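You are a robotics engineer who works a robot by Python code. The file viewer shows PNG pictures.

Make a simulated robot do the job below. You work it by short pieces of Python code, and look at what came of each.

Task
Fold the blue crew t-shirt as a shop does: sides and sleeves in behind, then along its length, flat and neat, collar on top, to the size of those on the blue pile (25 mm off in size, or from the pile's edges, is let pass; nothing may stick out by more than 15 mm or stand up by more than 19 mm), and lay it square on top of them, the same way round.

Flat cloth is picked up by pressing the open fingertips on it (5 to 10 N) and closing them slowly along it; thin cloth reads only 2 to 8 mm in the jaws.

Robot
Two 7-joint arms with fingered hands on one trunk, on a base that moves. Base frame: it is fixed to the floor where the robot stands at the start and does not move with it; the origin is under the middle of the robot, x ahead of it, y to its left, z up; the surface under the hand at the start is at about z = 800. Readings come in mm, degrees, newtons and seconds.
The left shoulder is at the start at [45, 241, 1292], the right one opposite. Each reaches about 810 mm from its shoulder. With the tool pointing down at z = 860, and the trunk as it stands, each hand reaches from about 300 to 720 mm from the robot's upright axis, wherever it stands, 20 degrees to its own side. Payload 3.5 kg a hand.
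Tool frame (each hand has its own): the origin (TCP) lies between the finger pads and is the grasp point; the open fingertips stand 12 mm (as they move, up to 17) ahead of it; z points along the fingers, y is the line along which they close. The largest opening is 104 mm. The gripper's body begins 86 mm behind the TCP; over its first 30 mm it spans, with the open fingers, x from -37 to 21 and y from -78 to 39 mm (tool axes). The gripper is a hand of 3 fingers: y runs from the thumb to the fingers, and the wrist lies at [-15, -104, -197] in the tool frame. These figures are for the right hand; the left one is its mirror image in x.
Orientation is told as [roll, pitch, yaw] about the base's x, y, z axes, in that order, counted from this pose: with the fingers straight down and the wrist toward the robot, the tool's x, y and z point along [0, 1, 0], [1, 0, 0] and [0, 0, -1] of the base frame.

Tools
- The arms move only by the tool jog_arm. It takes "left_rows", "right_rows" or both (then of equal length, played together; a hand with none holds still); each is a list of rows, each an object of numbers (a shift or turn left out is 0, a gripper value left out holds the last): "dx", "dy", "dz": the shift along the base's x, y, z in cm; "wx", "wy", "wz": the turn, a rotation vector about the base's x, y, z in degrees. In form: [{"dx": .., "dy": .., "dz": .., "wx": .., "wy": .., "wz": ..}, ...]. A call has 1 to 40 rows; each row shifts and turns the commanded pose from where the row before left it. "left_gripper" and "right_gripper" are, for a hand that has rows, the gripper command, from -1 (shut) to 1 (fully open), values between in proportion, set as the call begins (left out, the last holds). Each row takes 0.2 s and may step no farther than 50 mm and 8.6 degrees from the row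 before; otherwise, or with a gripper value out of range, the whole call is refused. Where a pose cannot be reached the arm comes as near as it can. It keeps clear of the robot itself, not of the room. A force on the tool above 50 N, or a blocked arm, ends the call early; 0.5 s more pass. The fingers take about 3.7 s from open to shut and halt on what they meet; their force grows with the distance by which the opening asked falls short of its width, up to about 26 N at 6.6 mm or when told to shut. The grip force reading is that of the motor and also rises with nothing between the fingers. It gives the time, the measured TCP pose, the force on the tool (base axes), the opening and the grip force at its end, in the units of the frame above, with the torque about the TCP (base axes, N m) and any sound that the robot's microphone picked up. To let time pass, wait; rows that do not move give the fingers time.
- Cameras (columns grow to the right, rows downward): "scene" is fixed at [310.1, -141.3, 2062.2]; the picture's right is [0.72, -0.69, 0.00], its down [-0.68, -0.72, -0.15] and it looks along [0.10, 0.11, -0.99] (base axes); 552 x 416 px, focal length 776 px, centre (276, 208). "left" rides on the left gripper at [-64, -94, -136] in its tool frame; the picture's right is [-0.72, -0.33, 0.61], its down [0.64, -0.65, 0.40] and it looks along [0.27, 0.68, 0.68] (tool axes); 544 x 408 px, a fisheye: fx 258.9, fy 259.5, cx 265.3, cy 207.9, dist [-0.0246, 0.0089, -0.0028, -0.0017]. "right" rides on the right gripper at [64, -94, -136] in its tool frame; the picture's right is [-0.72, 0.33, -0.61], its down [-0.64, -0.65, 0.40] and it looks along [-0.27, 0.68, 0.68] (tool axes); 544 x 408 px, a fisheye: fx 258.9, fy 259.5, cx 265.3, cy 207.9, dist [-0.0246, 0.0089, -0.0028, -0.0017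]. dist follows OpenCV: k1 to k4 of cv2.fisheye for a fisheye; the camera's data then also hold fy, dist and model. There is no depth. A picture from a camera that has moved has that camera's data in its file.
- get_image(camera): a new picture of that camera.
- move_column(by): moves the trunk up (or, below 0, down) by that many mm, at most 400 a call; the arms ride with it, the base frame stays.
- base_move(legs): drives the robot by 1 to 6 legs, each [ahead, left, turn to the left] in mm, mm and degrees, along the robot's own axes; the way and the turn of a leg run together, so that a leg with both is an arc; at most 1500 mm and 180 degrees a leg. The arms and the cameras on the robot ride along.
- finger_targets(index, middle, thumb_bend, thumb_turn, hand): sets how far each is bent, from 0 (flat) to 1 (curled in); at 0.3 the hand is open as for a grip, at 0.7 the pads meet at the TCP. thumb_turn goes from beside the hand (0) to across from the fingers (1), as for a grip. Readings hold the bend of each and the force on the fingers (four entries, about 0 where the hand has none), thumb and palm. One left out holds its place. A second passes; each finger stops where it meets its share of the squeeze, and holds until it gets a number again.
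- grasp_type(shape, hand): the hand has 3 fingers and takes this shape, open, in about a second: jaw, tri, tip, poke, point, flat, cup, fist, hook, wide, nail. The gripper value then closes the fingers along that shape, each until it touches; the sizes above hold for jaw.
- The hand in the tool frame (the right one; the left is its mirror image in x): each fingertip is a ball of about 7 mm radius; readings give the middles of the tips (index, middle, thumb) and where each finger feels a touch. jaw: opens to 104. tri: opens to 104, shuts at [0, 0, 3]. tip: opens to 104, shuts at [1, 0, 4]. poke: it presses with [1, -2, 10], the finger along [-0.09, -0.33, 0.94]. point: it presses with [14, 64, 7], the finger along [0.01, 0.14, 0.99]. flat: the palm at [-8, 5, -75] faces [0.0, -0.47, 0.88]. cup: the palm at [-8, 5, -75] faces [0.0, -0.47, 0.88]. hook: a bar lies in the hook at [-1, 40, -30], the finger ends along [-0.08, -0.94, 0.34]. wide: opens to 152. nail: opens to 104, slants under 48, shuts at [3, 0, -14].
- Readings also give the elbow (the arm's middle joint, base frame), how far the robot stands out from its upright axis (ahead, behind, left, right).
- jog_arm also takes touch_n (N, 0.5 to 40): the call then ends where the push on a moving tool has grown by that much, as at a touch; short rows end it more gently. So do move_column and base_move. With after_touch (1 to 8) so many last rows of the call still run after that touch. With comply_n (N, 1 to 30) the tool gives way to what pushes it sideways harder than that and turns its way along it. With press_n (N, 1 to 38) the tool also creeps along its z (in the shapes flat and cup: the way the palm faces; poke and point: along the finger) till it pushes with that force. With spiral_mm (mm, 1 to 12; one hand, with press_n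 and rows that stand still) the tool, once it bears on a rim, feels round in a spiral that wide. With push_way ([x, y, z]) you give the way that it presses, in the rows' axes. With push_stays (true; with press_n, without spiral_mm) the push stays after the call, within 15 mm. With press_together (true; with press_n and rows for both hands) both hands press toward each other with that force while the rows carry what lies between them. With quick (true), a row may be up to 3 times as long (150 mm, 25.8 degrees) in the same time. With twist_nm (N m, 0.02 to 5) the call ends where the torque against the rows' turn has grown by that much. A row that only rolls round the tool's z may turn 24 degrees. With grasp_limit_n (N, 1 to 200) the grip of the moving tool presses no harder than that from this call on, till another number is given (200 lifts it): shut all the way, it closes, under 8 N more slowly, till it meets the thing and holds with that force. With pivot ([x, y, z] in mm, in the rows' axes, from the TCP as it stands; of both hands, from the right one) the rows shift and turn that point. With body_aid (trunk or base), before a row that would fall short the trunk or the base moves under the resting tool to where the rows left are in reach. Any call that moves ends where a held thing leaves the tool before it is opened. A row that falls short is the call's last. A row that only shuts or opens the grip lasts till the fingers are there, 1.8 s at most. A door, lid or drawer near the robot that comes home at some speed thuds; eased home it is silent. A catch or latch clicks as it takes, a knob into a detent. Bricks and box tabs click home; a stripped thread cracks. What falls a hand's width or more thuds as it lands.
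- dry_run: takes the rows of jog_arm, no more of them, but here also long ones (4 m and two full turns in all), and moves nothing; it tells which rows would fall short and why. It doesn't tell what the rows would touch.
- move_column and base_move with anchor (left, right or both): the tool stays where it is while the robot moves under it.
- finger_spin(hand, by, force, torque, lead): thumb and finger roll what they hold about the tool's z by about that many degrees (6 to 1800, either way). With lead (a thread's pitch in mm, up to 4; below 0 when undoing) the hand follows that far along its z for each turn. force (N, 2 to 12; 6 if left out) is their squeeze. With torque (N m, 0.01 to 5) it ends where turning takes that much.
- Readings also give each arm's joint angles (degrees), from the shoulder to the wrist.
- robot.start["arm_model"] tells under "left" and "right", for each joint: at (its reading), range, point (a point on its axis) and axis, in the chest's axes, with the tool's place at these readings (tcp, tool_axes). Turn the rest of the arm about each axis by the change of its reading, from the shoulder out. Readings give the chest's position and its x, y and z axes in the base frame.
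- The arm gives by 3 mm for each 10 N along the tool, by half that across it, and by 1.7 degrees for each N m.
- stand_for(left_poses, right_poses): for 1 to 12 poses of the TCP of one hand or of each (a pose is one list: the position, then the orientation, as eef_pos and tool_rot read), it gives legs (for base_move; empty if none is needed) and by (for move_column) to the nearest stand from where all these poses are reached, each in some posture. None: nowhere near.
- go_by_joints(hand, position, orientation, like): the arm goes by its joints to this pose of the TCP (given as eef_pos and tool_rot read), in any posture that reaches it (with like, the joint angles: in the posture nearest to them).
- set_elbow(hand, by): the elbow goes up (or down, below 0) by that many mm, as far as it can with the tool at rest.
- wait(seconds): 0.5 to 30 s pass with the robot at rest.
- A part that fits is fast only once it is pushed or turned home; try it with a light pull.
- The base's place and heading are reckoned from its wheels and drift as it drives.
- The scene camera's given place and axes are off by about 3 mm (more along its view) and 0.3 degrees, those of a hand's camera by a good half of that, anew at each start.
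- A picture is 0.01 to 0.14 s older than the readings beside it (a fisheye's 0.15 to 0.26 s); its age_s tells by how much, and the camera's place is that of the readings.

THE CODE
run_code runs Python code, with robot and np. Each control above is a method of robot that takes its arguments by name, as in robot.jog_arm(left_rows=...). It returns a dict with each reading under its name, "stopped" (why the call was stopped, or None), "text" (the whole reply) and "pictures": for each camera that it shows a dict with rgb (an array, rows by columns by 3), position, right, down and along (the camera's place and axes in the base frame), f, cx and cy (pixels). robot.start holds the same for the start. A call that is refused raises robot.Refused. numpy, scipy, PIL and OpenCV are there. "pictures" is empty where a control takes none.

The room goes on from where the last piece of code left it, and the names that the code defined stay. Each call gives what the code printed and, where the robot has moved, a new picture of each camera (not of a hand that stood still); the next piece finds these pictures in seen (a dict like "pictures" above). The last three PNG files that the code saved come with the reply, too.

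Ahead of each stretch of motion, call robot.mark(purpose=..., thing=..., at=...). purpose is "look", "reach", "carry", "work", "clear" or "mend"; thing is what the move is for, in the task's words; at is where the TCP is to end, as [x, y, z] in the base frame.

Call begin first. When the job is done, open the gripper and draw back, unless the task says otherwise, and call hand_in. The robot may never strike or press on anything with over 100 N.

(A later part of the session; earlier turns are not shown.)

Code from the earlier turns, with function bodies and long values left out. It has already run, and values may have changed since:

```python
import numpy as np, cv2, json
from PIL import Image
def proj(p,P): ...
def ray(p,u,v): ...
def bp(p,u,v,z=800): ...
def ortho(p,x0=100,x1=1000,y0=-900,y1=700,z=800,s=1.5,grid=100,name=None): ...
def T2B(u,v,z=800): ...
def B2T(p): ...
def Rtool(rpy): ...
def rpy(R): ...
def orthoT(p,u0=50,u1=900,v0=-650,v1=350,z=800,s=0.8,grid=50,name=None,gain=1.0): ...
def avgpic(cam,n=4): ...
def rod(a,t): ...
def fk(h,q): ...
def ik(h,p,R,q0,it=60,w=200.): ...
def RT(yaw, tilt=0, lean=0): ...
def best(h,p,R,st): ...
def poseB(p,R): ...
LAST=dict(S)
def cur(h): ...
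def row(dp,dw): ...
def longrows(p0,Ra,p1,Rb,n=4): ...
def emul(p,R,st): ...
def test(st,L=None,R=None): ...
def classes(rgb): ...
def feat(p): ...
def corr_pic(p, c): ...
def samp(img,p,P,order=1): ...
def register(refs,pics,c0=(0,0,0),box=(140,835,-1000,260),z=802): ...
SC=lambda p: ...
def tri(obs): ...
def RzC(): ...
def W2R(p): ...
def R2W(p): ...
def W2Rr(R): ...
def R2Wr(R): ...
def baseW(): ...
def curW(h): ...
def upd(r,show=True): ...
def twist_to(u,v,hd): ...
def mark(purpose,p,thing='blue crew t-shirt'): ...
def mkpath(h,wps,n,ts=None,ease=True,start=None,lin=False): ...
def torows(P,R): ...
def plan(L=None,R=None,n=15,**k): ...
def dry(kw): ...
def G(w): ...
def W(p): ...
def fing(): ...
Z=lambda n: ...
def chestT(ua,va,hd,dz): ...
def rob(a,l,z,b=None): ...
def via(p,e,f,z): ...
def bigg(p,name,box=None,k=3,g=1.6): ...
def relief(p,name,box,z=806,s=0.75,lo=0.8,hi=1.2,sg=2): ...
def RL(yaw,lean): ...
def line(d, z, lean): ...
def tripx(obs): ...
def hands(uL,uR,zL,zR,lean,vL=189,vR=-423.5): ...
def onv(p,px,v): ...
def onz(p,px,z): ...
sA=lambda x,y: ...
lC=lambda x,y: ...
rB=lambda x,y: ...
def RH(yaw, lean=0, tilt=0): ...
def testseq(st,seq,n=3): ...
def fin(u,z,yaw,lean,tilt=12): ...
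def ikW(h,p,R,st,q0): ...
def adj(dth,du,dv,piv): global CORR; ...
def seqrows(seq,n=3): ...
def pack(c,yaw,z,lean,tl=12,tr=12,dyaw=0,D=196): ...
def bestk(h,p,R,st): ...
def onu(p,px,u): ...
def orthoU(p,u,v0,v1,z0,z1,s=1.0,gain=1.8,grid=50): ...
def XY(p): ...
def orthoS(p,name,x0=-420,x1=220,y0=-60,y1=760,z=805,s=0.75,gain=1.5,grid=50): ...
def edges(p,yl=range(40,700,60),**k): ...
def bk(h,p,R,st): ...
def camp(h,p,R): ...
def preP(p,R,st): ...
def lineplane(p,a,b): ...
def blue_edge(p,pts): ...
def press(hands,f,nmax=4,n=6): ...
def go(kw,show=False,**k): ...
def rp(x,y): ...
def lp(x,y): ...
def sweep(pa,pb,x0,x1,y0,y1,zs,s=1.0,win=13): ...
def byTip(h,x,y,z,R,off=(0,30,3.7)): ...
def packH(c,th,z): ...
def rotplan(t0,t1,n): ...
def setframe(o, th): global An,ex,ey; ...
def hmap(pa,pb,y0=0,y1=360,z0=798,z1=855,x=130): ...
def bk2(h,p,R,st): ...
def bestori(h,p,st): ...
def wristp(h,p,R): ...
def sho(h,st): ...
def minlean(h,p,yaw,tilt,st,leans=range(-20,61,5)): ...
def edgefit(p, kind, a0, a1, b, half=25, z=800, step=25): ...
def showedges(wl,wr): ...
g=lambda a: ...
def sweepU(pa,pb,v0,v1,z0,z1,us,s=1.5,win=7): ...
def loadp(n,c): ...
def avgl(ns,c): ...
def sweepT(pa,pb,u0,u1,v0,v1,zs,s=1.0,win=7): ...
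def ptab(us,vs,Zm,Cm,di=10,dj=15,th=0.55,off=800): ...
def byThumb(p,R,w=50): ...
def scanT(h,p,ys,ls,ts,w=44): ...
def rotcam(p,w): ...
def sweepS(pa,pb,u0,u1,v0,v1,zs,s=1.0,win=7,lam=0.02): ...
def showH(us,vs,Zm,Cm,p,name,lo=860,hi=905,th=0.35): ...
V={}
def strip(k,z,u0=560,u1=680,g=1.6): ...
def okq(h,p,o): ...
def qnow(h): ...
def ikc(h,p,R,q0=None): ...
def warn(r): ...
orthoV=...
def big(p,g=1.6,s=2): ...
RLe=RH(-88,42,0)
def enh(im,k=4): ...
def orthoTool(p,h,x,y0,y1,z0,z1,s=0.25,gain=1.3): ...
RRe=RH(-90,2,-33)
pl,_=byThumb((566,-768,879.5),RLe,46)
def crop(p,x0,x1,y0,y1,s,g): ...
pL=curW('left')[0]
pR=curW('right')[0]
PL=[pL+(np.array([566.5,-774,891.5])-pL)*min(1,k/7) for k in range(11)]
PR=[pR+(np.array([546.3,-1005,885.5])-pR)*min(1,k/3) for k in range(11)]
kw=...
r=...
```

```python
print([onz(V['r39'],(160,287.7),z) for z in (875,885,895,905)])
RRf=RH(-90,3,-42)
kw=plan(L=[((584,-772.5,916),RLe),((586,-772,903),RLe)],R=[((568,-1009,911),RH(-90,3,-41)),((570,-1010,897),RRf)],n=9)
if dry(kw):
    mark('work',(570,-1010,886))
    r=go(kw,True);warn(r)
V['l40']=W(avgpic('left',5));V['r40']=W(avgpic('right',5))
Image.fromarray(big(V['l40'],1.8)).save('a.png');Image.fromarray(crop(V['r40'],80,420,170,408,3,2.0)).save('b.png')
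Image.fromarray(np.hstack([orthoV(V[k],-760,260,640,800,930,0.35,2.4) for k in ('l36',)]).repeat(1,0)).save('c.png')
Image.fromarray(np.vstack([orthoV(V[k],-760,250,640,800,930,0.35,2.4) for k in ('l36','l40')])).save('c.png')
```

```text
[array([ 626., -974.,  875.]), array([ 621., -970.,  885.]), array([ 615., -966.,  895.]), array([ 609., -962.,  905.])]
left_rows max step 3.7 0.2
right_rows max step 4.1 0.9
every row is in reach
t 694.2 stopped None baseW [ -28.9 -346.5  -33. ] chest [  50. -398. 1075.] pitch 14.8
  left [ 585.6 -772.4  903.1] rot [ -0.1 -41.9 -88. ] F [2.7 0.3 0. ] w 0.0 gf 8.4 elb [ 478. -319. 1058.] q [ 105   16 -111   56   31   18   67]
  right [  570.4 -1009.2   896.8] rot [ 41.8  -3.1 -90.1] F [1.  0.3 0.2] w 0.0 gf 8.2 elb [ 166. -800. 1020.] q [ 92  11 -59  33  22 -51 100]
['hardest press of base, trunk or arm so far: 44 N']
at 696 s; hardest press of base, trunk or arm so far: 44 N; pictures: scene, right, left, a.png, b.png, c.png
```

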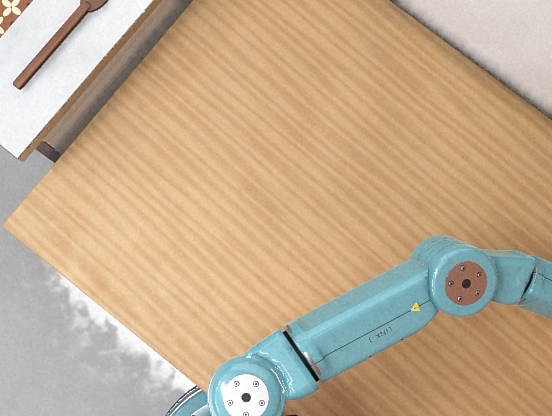

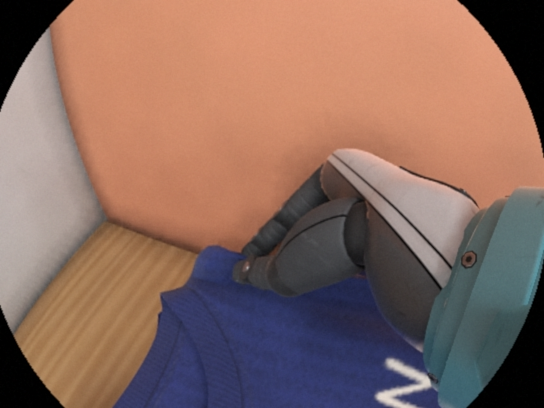

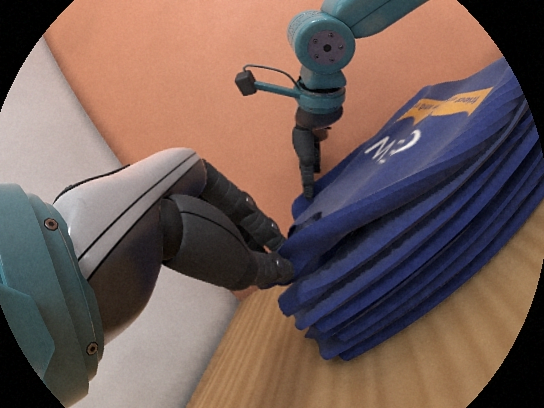

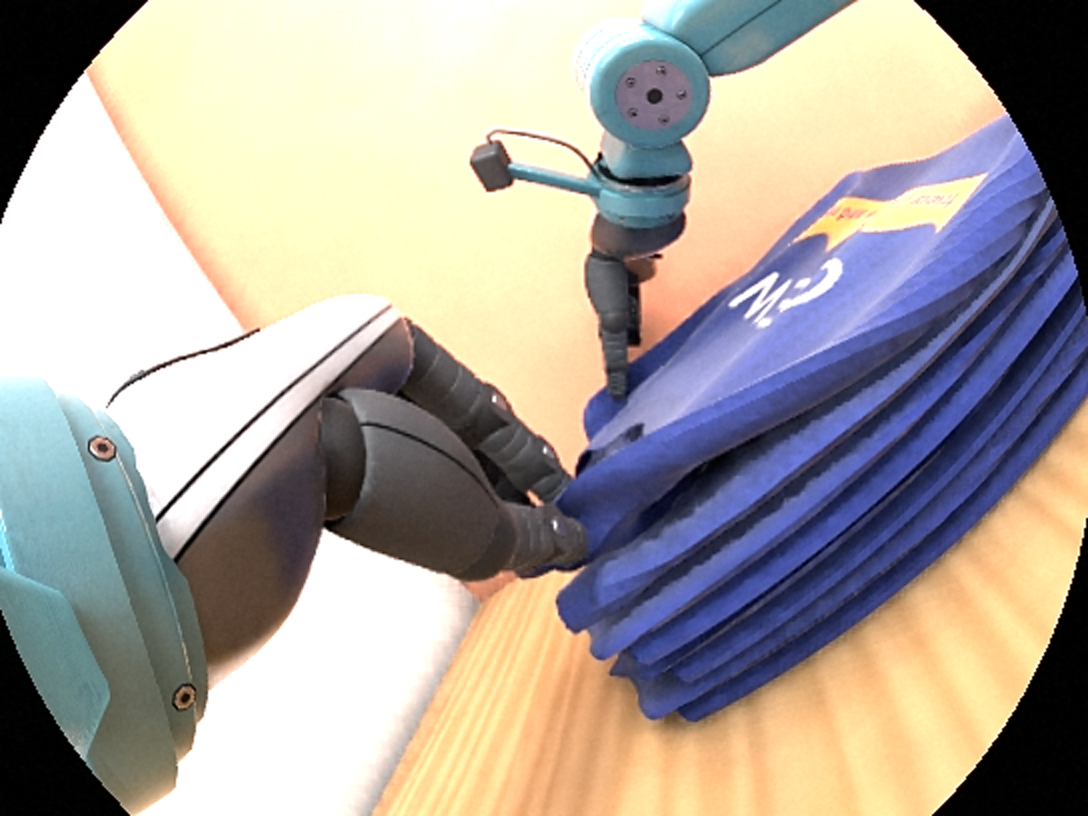

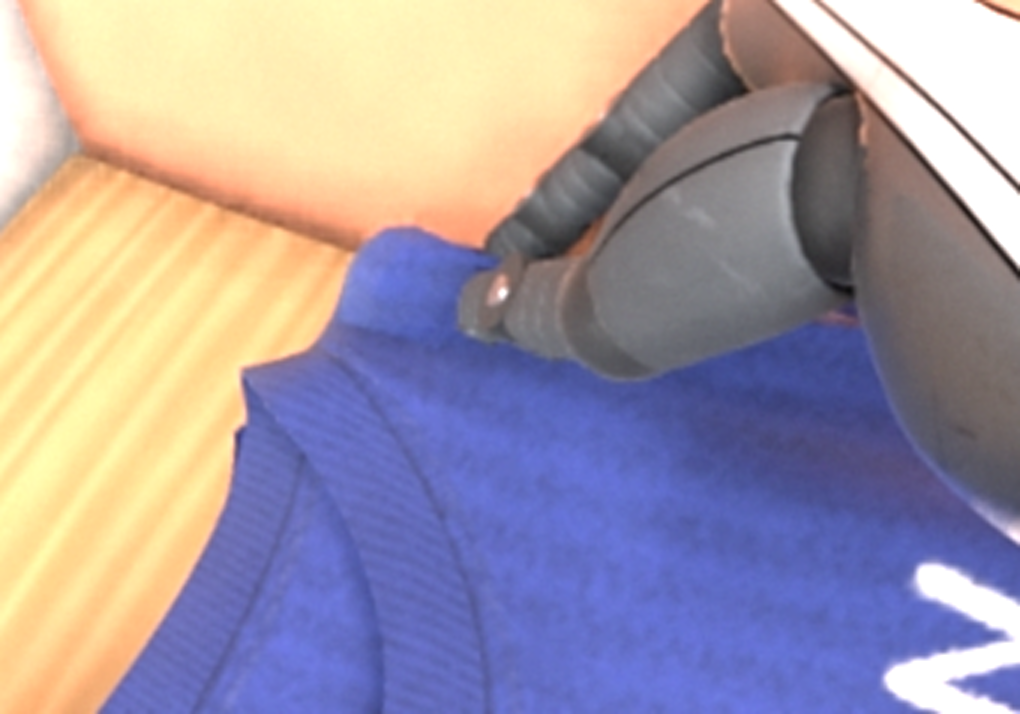

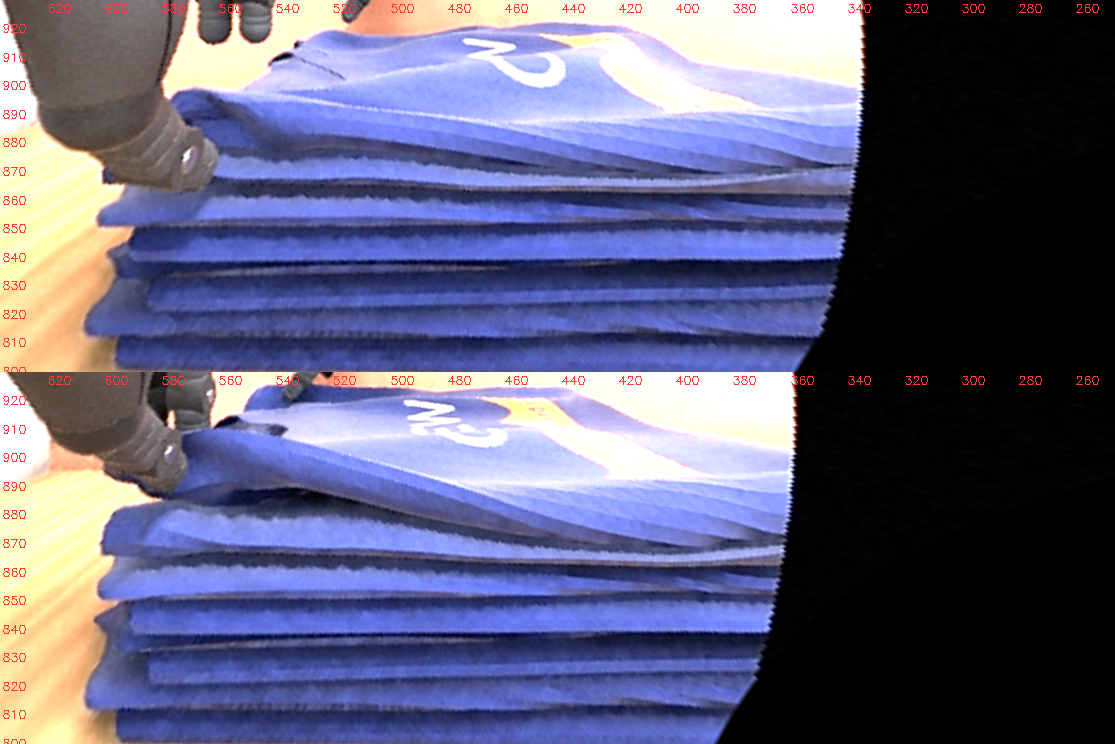

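```python
print([onz(V['r40'],(161,293.3),z) for z in (860,870,880,890)],'pile tip',[onz(V['r40'],(158.7,314),z) for z in (842,848)])
kw=plan(L=[((586,-772,892),RLe)],R=[((571,-1010,885),RRf)],n=4,ease=False)
r=go(kw,True);warn(r)
V['l41']=W(avgpic('left',5));V['r41']=W(avgpic('right',5))
Image.fromarray(big(V['l41'],1.8)).save('a.png')
Image.fromarray(np.hstack([orthoT(V[k],480,660,-1060,-860,866,0.33,10,None,1.9) for k in ('r41','r37')])).save('b.png')
```

```text
[array([ 641., -974.,  860.]), array([ 635., -970.,  870.]), array([ 628., -967.,  880.]), array([ 622., -963.,  890.])] pile tip [array([ 643., -962.,  842.]), array([ 640., -960.,  848.])]
left_rows max step 2.8 0.0
right_rows max step 3.0 0.1
t 697.4 stopped None baseW [ -28.9 -346.5  -33. ] chest [  50. -398. 1075.] pitch 14.8
  left [ 586.3 -771.6  892.2] rot [ -0.1 -41.9 -88. ] F [ 1.7  0.2 -0.6] w 0.0 gf 8.3 elb [ 478. -320. 1050.] q [ 103   16 -110   55   30   19   66]
  right [  570.5 -1009.8   885.4] rot [ 42.3  -2.7 -90.1] F [1.4 0.3 1.4] w 0.0 gf 8.1 elb [ 166. -798. 1015.] q [ 91  11 -59  32  21 -49 101]
['hardest press of base, trunk or arm so far: 44 N']
at 699 s; hardest press of base, trunk or arm so far: 44 N; pictures: scene, right, left, a.png, b.png
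```

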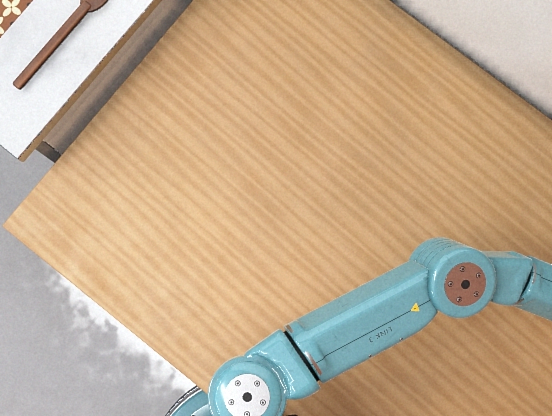

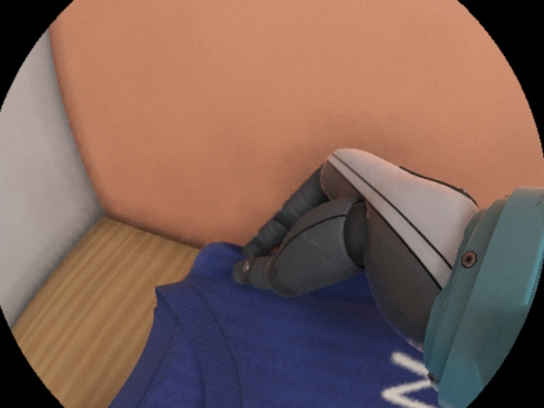

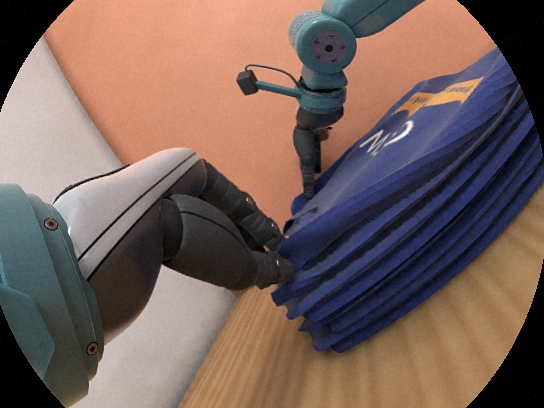

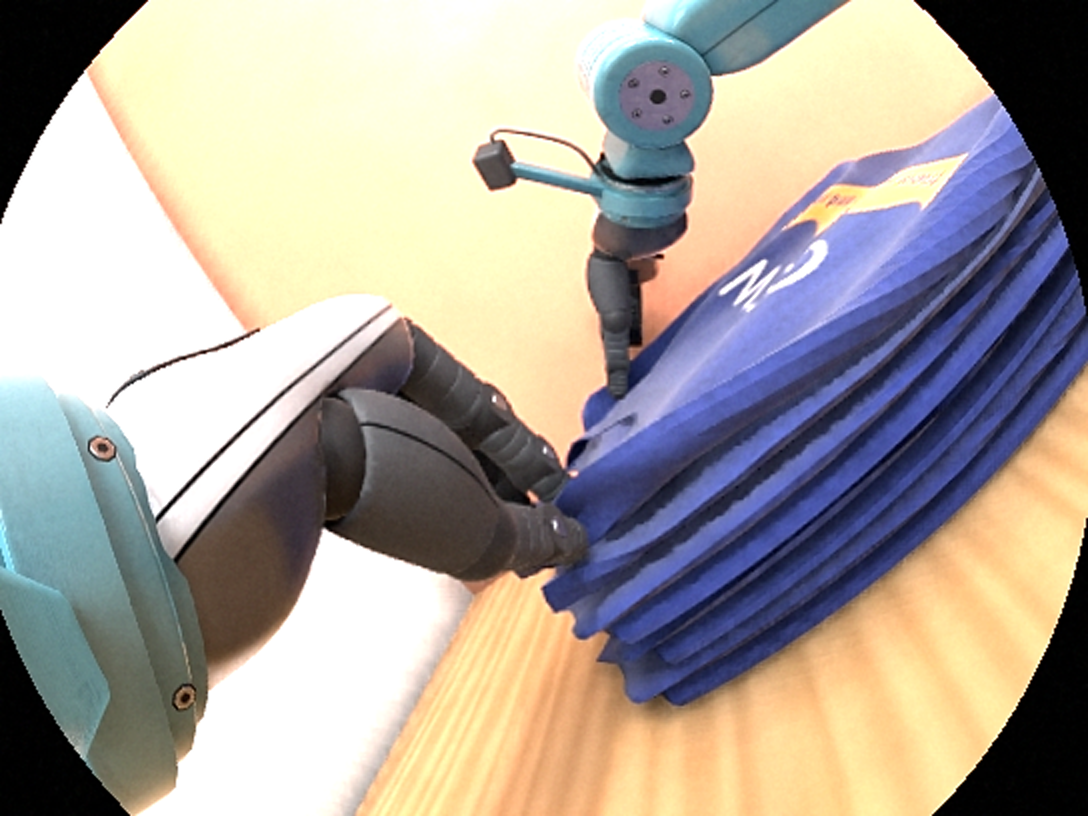

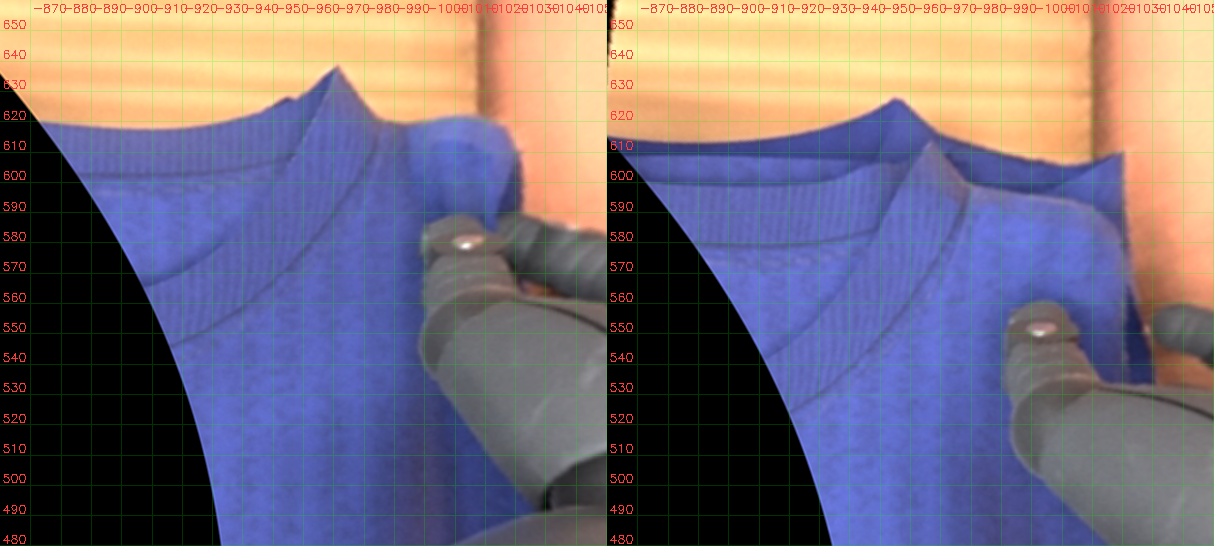

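```python
pL=curW('left')[0];pR=curW('right')[0]
PL=[pL+np.array([0,4,12])*min(1,k/6) for k in range(7)]
PR=[pR+np.array([0,-5.5,5])*min(1,k/3) for k in range(7)]
kw={'left_rows':torows(np.array(PL),[curW('left')[1]]*7),'right_rows':torows(np.array(PR),[curW('right')[1]]*7)}
mark('clear',(400,-1000,1060))
r=go(kw,False,left_gripper=G(36),right_gripper=G(25),grasp_limit_n=200);warn(r)
pL=curW('left')[0];pR=curW('right')[0];print(pL,pR,LAST['left_gripper_width'],LAST['right_gripper_width'],LAST['right_contact_force'])
kw=plan(L=[(pL+[0,20,5],RLe),(pL+[-2,40,22],RLe)],R=[(pR+[-1,0,14],RRf),(pR+[-6,6,40],RH(-90,3,-40))],n=6)
r=go(kw,True);warn(r)
V['l42']=W(avgpic('left',5));V['r42']=W(avgpic('right',5))
Image.fromarray(big(V['l42'],1.8)).save('a.png');Image.fromarray(big(V['r42'],1.7)).save('b.png')
```

```text
['hardest press of base, trunk or arm so far: 44 N']
[ 585.98485164 -767.46207633  903.9       ] [  570.96663379 -1015.48833126   890.6       ] 36.2 26.4 [1.7, 0.6, 0.3]
left_rows max step 9.7 0.1
right_rows max step 8.8 0.6
t 702.4 stopped None baseW [ -28.9 -346.5  -33. ] chest [  50. -398. 1075.] pitch 14.8
  left [ 584.4 -727.7  925.5] rot [ -0.1 -41.9 -87.9] F [ 2.1  0.7 -1.2] w 36.2 gf 0.1 elb [ 495. -266. 1077.] q [ 108   27 -110   71   30   14   66]
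  right [  565.1 -1009.4   930.4] rot [ 39.9  -3.3 -89.8] F [1.6 0.3 0.5] w 26.4 gf 0.1 elb [ 164. -805. 1035.] q [ 95  12 -57  36  23 -56  96]
['hardest press of base, trunk or arm so far: 44 N']
at 702 s; hardest press of base, trunk or arm so far: 44 N; pictures: scene, right, left, a.png, b.png
```

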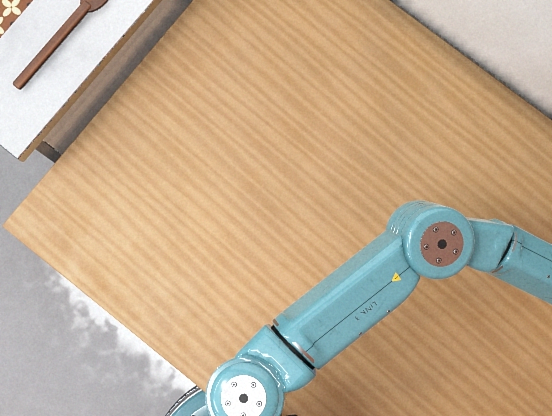

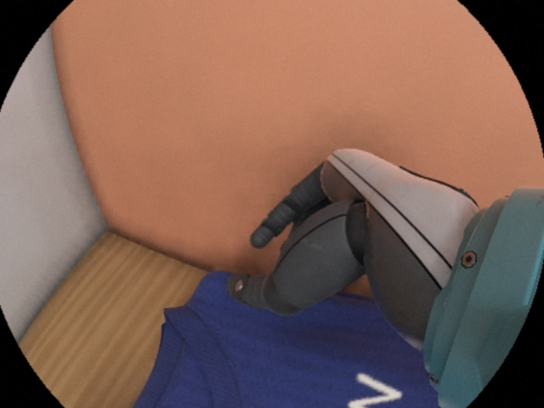

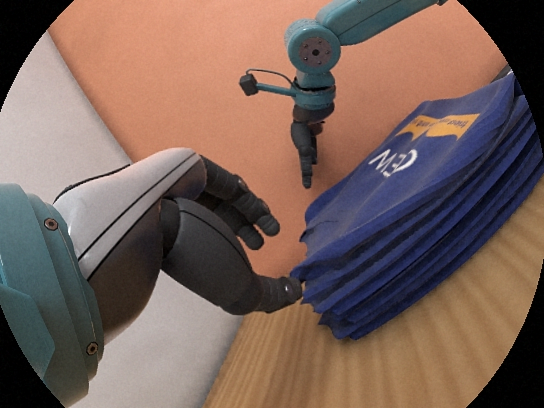

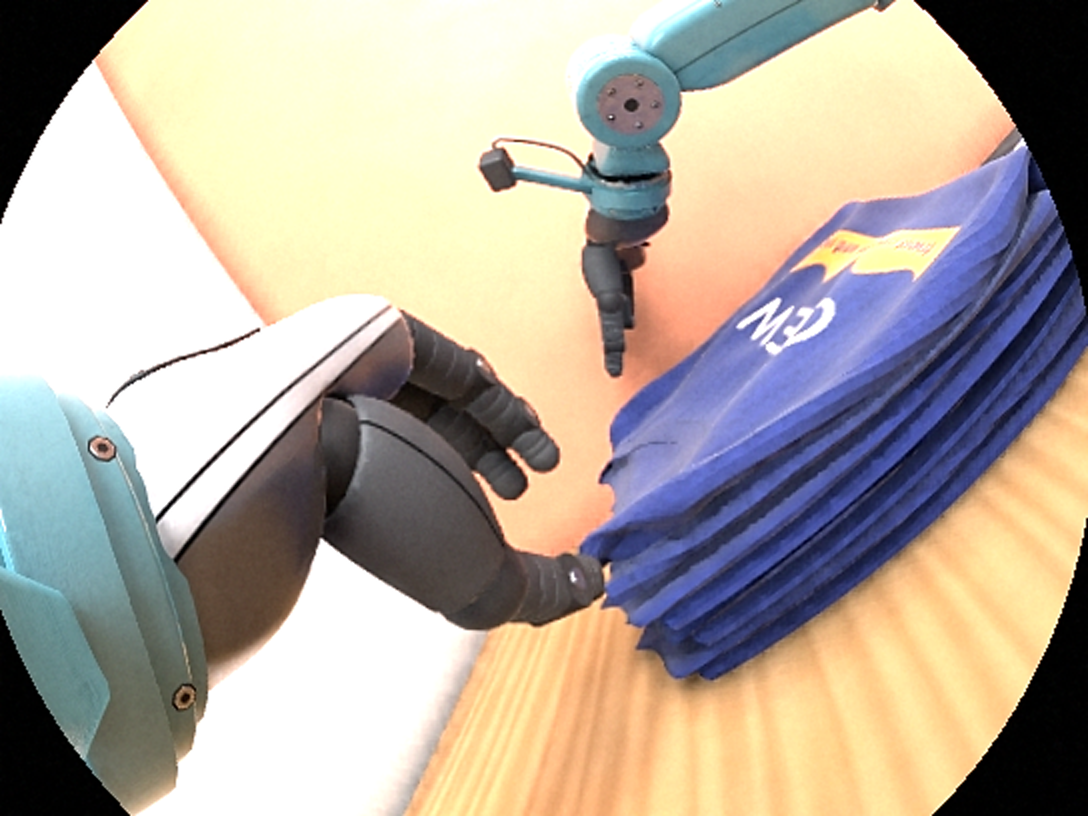

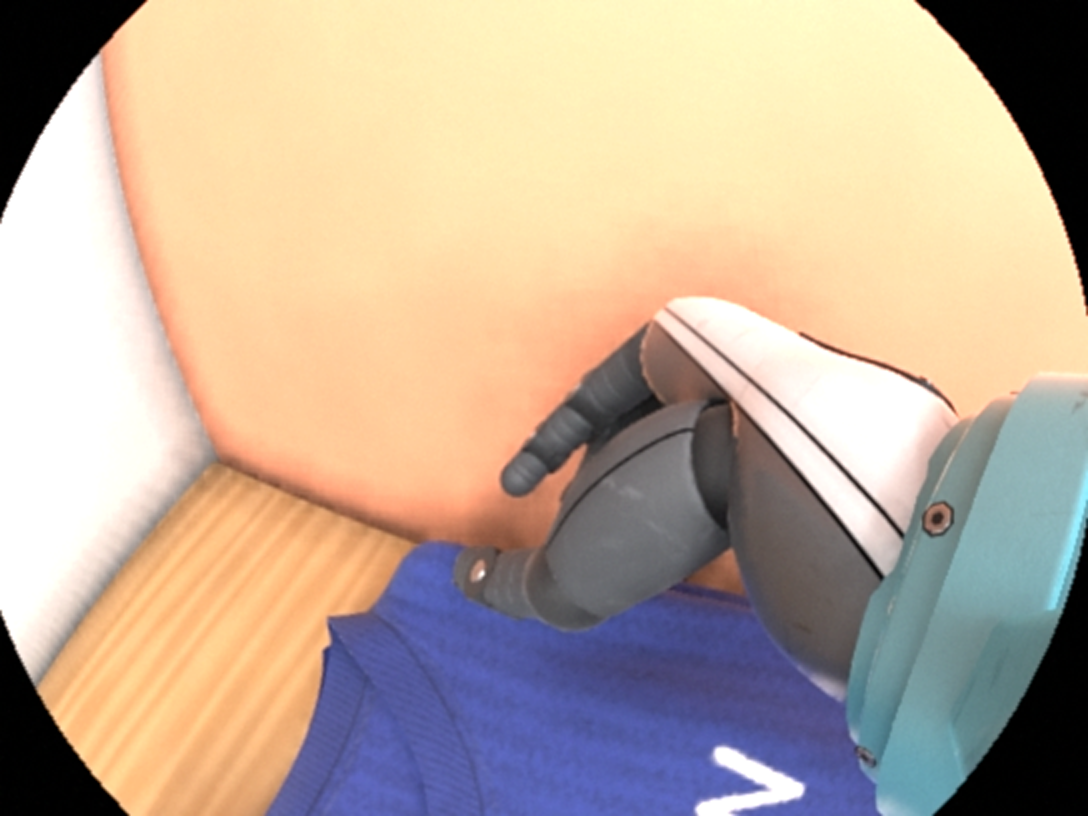

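```python
kw=plan(L=[((520,-725,1000),RH(-55,25,4)),((400,-740,1060),RH(-8,0,12))],R=[((500,-990,990),RH(-60,2,-20)),((400,-1000,1060),RH(-5,-3,12))],n=20,ts=[0,0.42,1])
if dry(kw):
    mark('clear',(400,-1000,1060))
    r=go(kw,True);warn(r)
V['l43']=W(avgpic('left',10));V['r43']=W(avgpic('right',10))
Image.fromarray(np.hstack([orthoT(V[k],250,670,-1070,-730,878,0.55,20,None,1.8) for k in ('l43','r43')])).save('a.png')
zs=np.arange(860,912,1.0)
us,vs,Zm,Cm=sweepS(V['l43'],rotcam(V['r43'],(0,-0.6,0)),270,645,-1045,-750,zs)
ptab(us,vs,Zm,Cm,di=15,dj=12)
showH(us,vs,Zm,Cm,V['r43'],'b.png')
Image.fromarray(np.vstack([orthoV(V['l42'],v,260,660,800,930,0.35,2.2) for v in (-760,-1010)])).save('c.png')
```

```text
left_rows max step 13.4 4.9
right_rows max step 12.1 6.0
every row is in reach
t 706.8 stopped None baseW [ -28.9 -346.5  -33. ] chest [  50. -398. 1075.] pitch 14.8
  left [ 400.  -740.5 1059.8] rot [-11.9  -0.3  -8.4] F [ 1.4  0.8 -0.2] w 36.2 gf 0.0 elb [ 377. -402. 1216.] q [135  -7 -93  70  81 -91 104]
  right [  400.5 -1000.1  1060.3] rot [-12.2   2.9  -5.2] F [ 0.3 -0.1  0.6] w 26.4 gf 0.2 elb [  89. -866. 1120.] q [112  30 -55  50  65 -87 -18]
['hardest press of base, trunk or arm so far: 44 N']
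   v  755  767  779  791  803  815  827  839  851  863  875  887  899  911  923  935  947  959  971  983  995 1007 1019 1031 1043
 640    .    .    .    .    .   70    .    .    .    .    .    .    .    .    .    .    .   66   66   62    .   76    .    .    .
 625    .    .    .    .    .   73    .    .    .    .    .    .    .    .    .    .   69   68   66    .    .    .    .    .    .
 610    .    .    .    .   79    .    .    .    .    .    .    .    .    .    .   67   75    .    .    .    .    .    .    .    .
 595    .    .    .    .   81   79    .    .   73   71   70   69   69    .   69    .   75    .   74   74   79    .   82    .    .
 580    .    .    .   86   82   79    .    .   72   70   69   69   67   67   69    .   75   75   74   74   77    .    .    .   64
 565   67    .    .   87   83   80   78    .    .   70   95   68   66   67   69   71   74   74   74   75   78    .    .    .    .
 550   67   96   90   88   85   83   80   77    .   71   95   94   93   68   69   71   73   75   76   77   78   84    .    .   80
 535   67   94   89   89   60   60    .    .   75   72   70   68   68   67   70   73   75   78  104   79   78   82    .    .  110
 520   67   92   86   87   89   89   60  104   77   74   71   69   68   68   71   75   77   81  104  105   80   83    .    .   60
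 505   68   90   84   85   88   90   89    .   79   76   72   70   69   70   73   77   80   83   86   84   82   83   82    .   60
 490   68    .   83   83   86   89   90   86   81   77   73   71   71   72   76   78   81   84   88   87   85   84   83   80   63
 475   70    .   82   82   85   88   89    .   83   79   75   73   72   74   77   79   81   87   90   89   87   85   84    .    .
 460   72    .   81  108  107   88   89   90   85   82   78   76   75   77   79   79   82   87   90   90   88   87   60    .  111
 445   72    .   82   81   82   88   91   91   87   85   80   78   77   78   79   79   83   87   90   90   89   88   60    .   70
 430    .   82   82  107   81   83    .   90   90   87   83   80   79   80   80   80   84   87   91   90   89   90   60    .   71
 415    .   83  107   80   80   82   84   89   93   90   85   83   81   83   82   82   84   88   92   90   90   91   89    .   72
 400    .    .  108   80   80   80   79    .   95   93   87   83   81   84   84   84   84   88   91   90   89   91    .    .    .
 385    .    .    .   80   80   79   80    .    .    .    .   84   82   83   85   86   89   91   91   89   88   90    .    .    .
 370    .    .    .   80   80   79    .    .   84   86    .   83   82   82   84   87   90   91   91   88   87   88   88    .    .
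 355    .    .    .    .    .    .    .   82   82    .    .   82   81   81   83   87   90   91   90   88   87   87   87   81    .
 340    .    .    .    .    .    .    .   82   82   81   80   80   80   80   82   86   88   90   90   89   87   86   86   81   77
 325    .    .    .    .    .    .    .   83   83  107  106   80   79   80   81   84   86   89   90   89   87   88   87   81   79
 310    .    .    .    .    .    .    .    .    .  108   81   80   79   80   80   81   85   87   88   88   88   88   88    .    .
 295    .    .    .    .    .    .    .    .    .    .   81    .    .   79   79   79    .    .    .    .    .    .    .    .    .
 280    .    .    .    .    .    .    .    .    .    .    .    .    .    .    .    .    .    .    .    .    .    .    .    .    .
at 707 s; hardest press of base, trunk or arm so far: 44 N; pictures: scene, right, left, a.png, b.png, c.png
```

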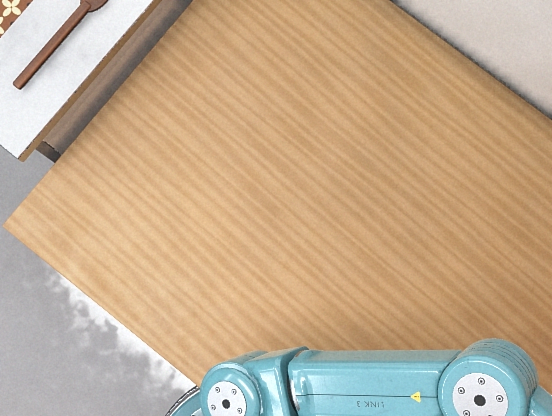

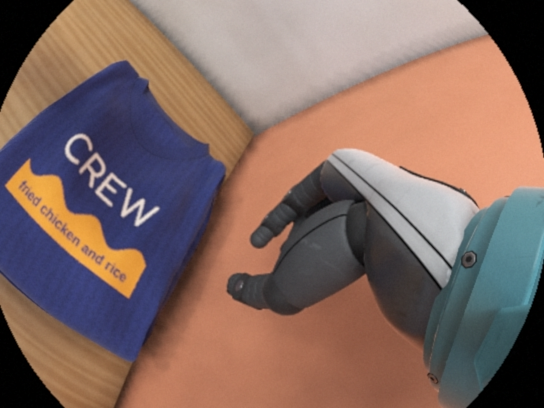

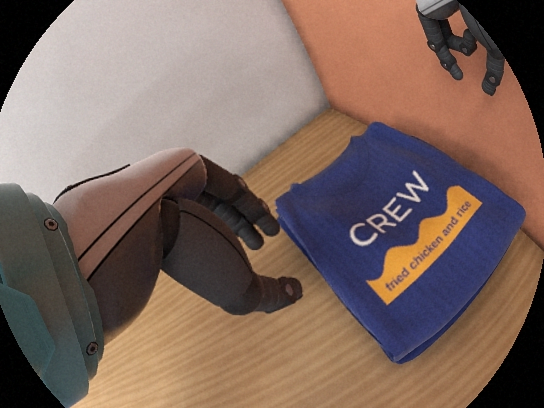

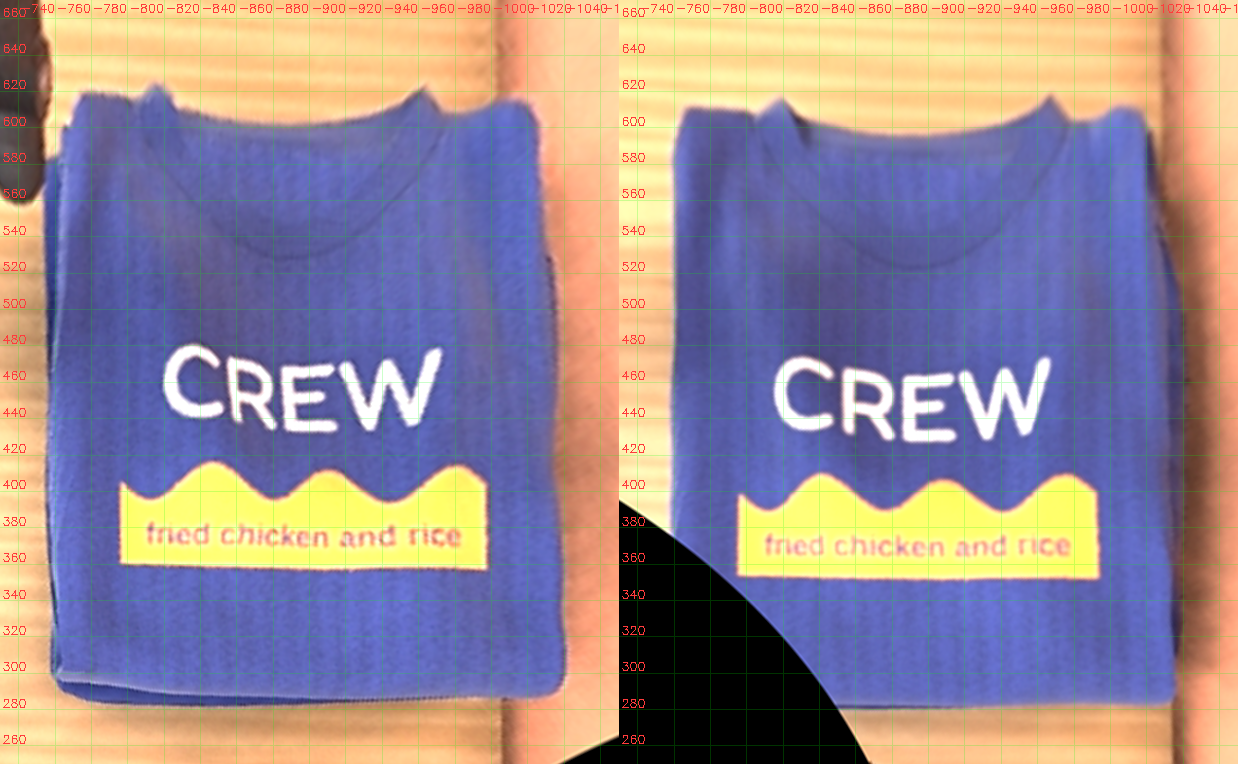

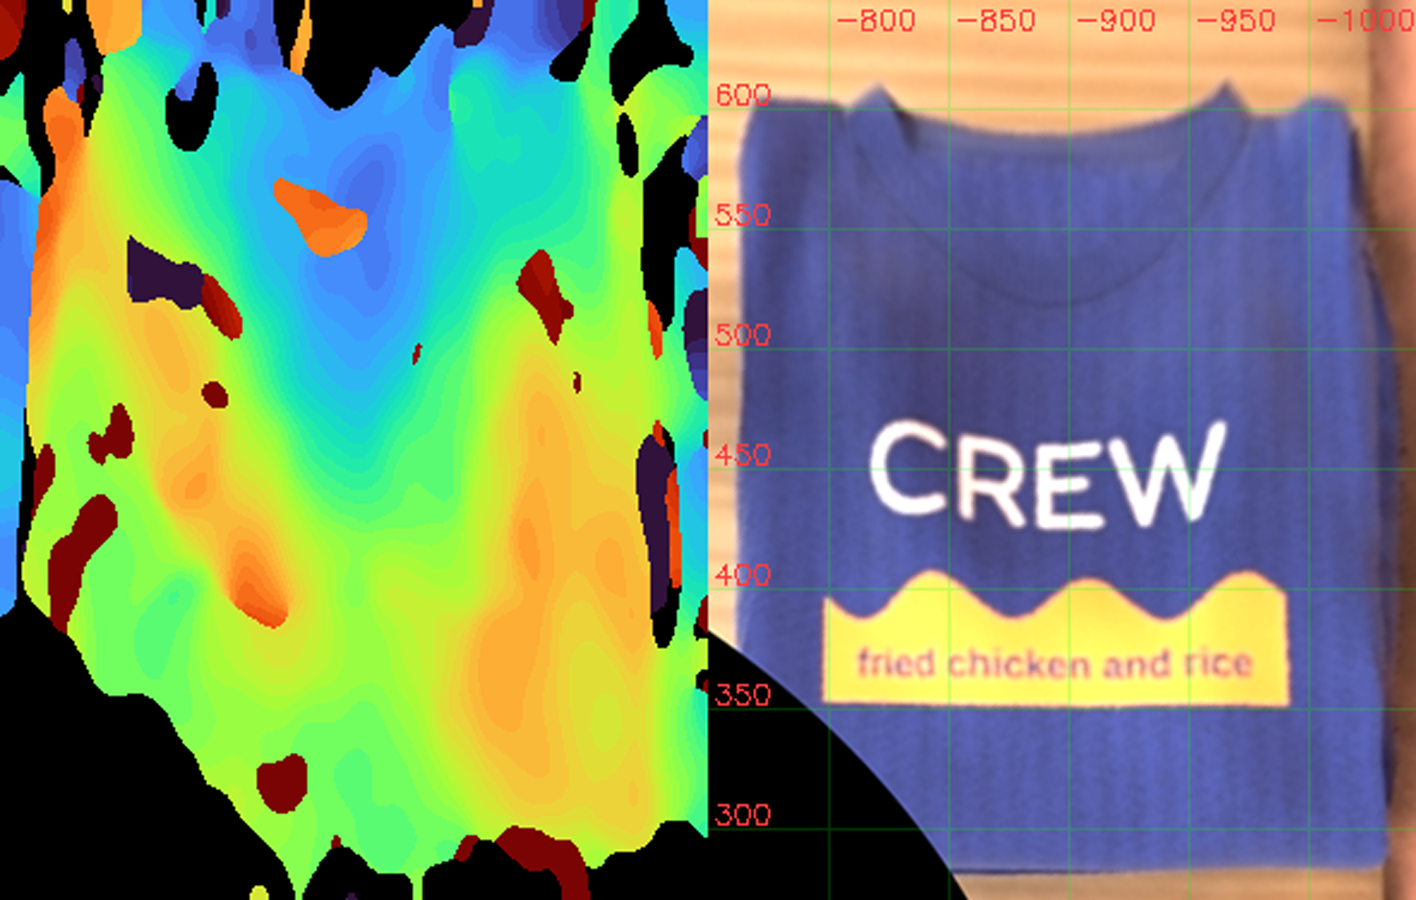

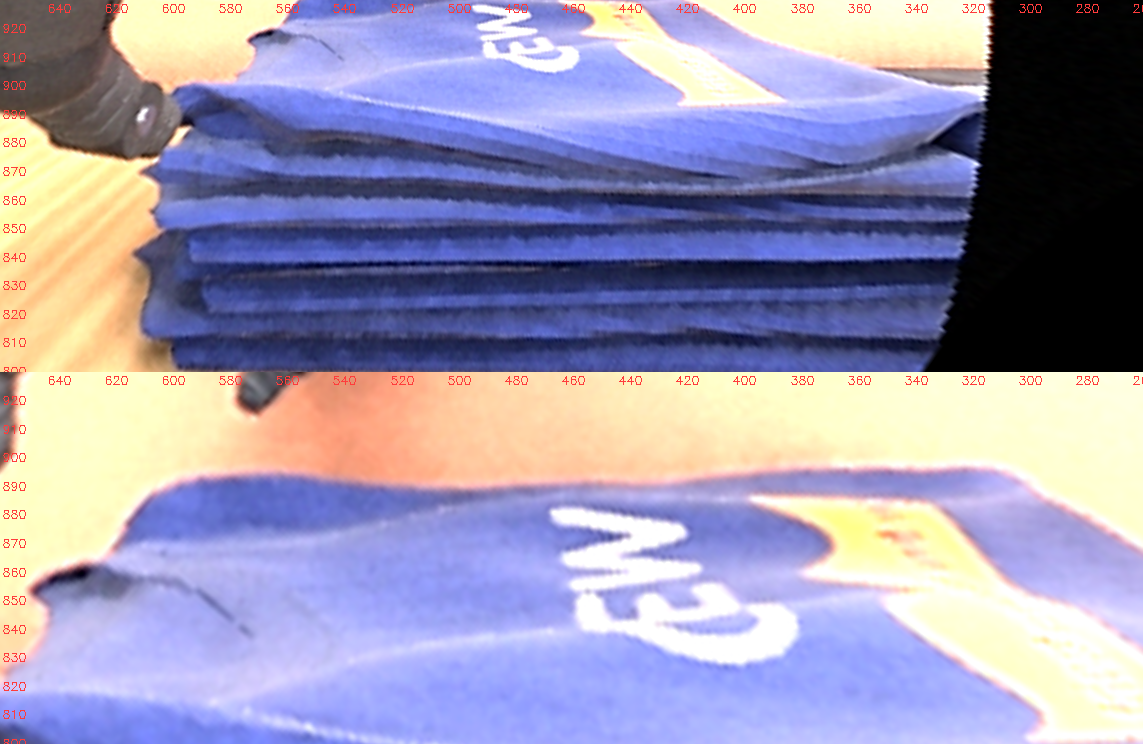

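```python
print(B2T(np.array(V['l42']['position'])))
Image.fromarray(np.vstack([orthoV(V[k],-765,470,640,835,915,0.16,2.4) for k in ('l36','l42')])).save('a.png')
Image.fromarray(orthoV(V['l42'],-765,300,480,835,925,0.16,2.4)).save('b.png')
m=(Cm>0.55)&(Zm>862)&(Zm<900)&(us[:,None]>290)&(us[:,None]<610)&(vs[None,:]<-762)&(vs[None,:]>-1028)
print(np.percentile(Zm[m],[5,25,50,75,90,95,99]),Zm[m].mean())
```

```text
[ 515.69722142 -570.16620958  963.3       ]
[869. 878. 882. 887. 890. 891. 895.] 881.880875856937
at 707 s; hardest press of base, trunk or arm so far: 44 N; pictures: a.png, b.png
```

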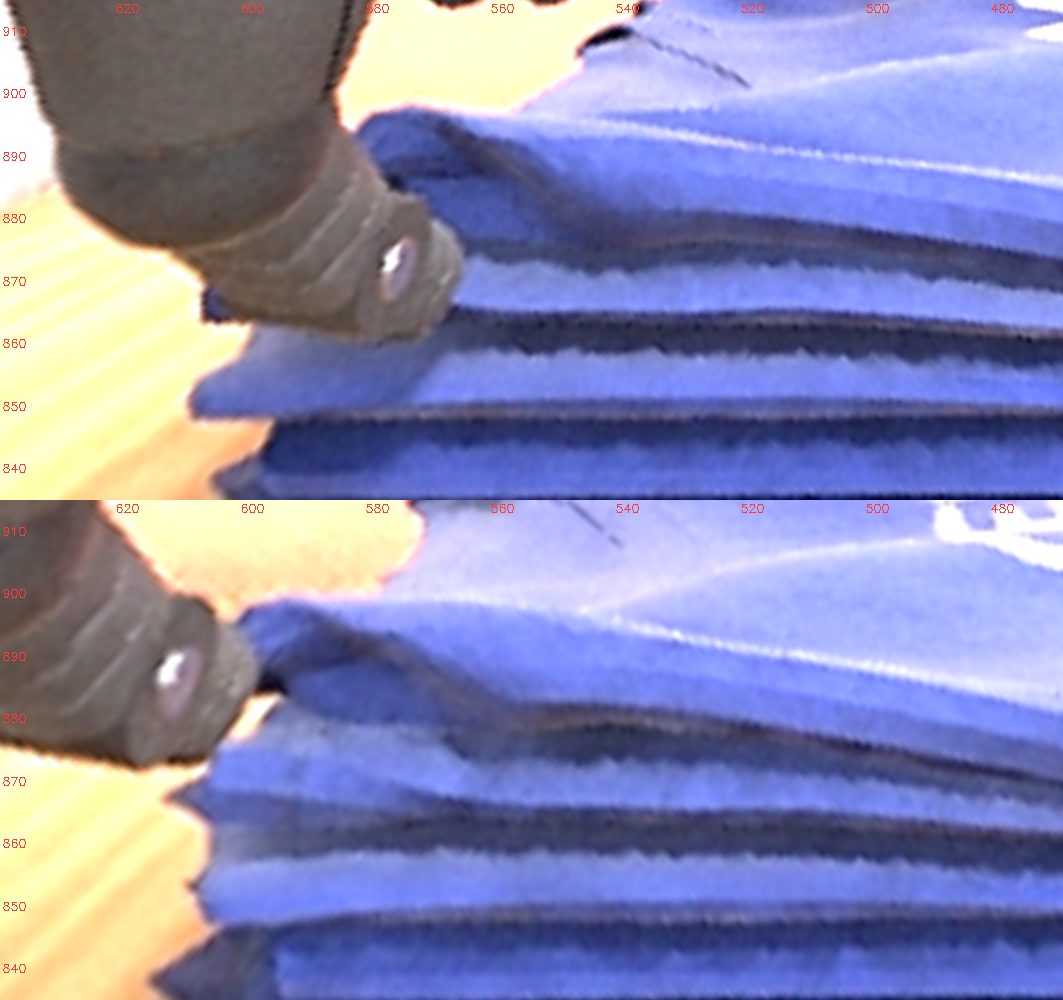

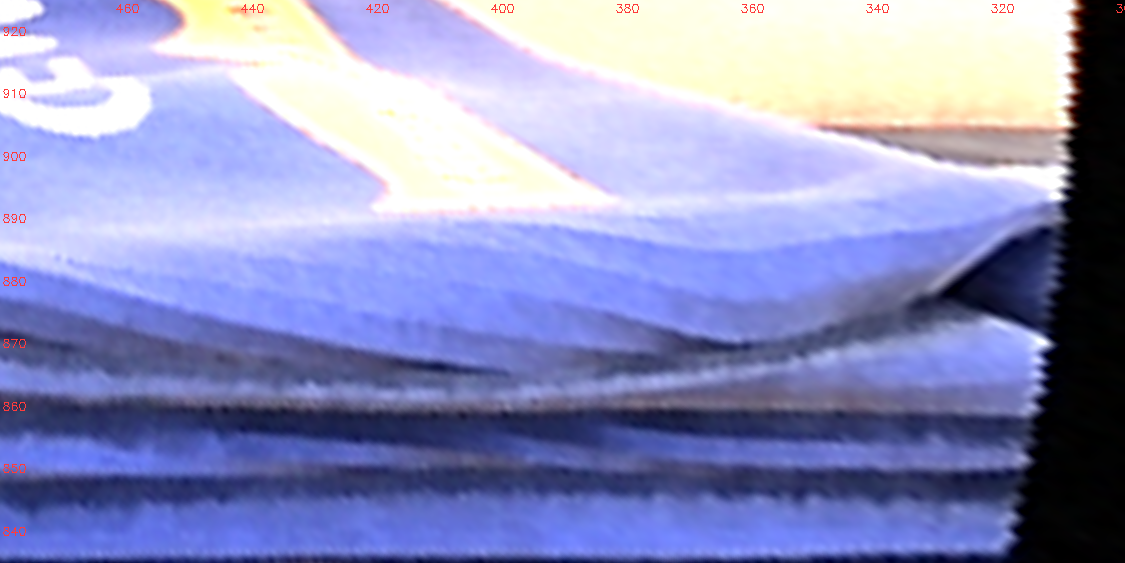

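```python
for yaw in (-3,-8,-15):
    for ln in (0,5):
        R=RH(yaw,ln,0)
        print(yaw,ln,[round(ikc('left',p,R)[1],1) for p in ((555,-772,930),(555,-772,868),(425,-845,880),(335,-772,875))],ikc('left',(555,-772,868),R)[0].round(),ikc('left',(335,-772,868),R)[2].round(),'cam',camp('left',(555,-772,868),R).round(),camp('left',(425,-845,930),R).round())
print(camp('right',*curW('right')).round())
```

```text
-3 0 [np.float64(19.1), np.float64(17.6), np.float64(59.9), np.float64(19.7)] [103. -21. -90.  22.  53. -75.  77.] [ 347. -464. 1067.] cam [ 458. -831. 1004.] [ 328. -904. 1066.]
-3 5 [np.float64(14.4), np.float64(13.5), np.float64(61.7), np.float64(23.7)] [101. -21. -90.  24.  47. -76.  81.] [ 347. -464. 1059.] cam [ 446. -830.  995.] [ 316. -903. 1057.]
-8 0 [np.float64(14.1), np.float64(12.5), np.float64(53.5), np.float64(13.6)] [103. -21. -91.  21.  55. -73.  72.] [ 347. -464. 1066.] cam [ 453. -822. 1004.] [ 323. -895. 1066.]
-8 5 [np.float64(8.3), np.float64(7.3), np.float64(54.4), np.float64(16.7)] [102. -21. -91.  24.  49. -74.  76.] [ 347. -464. 1058.] cam [ 442. -821.  995.] [ 312. -894. 1057.]
-15 0 [np.float64(7.6), np.float64(6.0), np.float64(40.5), np.float64(5.1)] [104. -21. -94.  19.  61. -69.  65.] [ 347. -464. 1066.] cam [ 448. -809. 1004.] [ 318. -882. 1066.]
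-15 5 [np.float64(0.5), np.float64(0.2), np.float64(40.1), np.float64(6.8)] [ 106.  -20. -109.   25.   70.  -67.   72.] [ 347. -464. 1057.] cam [ 437. -807.  995.] [ 307. -880. 1057.]
[ 321. -901. 1184.]
at 707 s; hardest press of base, trunk or arm so far: 44 N; pictures: none, as the robot has not moved
```

```python
RP=RH(-26,4,0)
kw=plan(L=[((520,-765,965),RH(-22,3,3)),((562,-775,912),RP)],n=12)
if dry(kw):
    mark('work',(562,-775,880))
    r=go(kw,False,left_gripper=G(15));warn(r)
    kw=plan(L=[((562,-775,866),RP)],n=12,ease=False)
    r=go(kw,True,touch_n=6);warn(r);fing()
V['l44']=W(avgpic('left',3));V['r44']=W(avgpic('right',5))
Image.fromarray(np.hstack([orthoT(V[k],440,660,-900,-720,885,0.33,20,None,1.8) for k in ('r43','r44')])).save('a.png')
```

```text
left_rows max step 22.2 2.3
every row is in reach
['hardest press of base, trunk or arm so far: 44 N']
left_rows max step 3.8 0.0
t 712.5 stopped stopped in row 12 (left hand): the force on the tool changed by as much as was asked; the commanded pose now lies on the row's line, as far along as the tool got baseW [ -28.9 -346.5  -33. ] chest [  49. -397. 1076.] pitch 14.7
  left [ 561.7 -775.3  878.8] rot [ -0.2  -4.  -25.8] F [0.7 0.4 3.7] w 14.4 gf 0.0 elb [ 391. -440. 1074.] q [106 -12 -94  36  58 -66  64]
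  right [ 400.2 -999.6 1060.6] rot [-12.1   2.9  -5.3] F [-0.3  0.2  0.4] w 26.4 gf 0.0 elb [  86. -866. 1123.] q [113  30 -58  50  67 -86 -17]
STOPPED stopped in row 12 (left hand): the force on the tool changed by as much as was asked; the commanded pose now lies on the row's line, as far along as the tool got
['hardest press of base, trunk or arm so far: 44 N']
  left tips [[-6.4, 13.9, 3.7], [10.9, 13.5, 3.8], [-0.2, -14.9, 2.2]] ff [0.0, 0.0, 0.0, 0.0, 0.0, 0.0] {'left_touch': [None, None, [4.6, -29.7, 11.4]]}
  right tips [[0.4, 19.5, 4.0], [-8.8, -3.3, -46.5], [-0.5, -20.9, 2.7]] ff [0.0, 0.0, 0.0, 0.0, 0.0, 0.1] {'right_touch': [None, None, [3.6, -31.3, 12.4]]}
at 713 s; hardest press of base, trunk or arm so far: 44 N; pictures: scene, left, a.png
```

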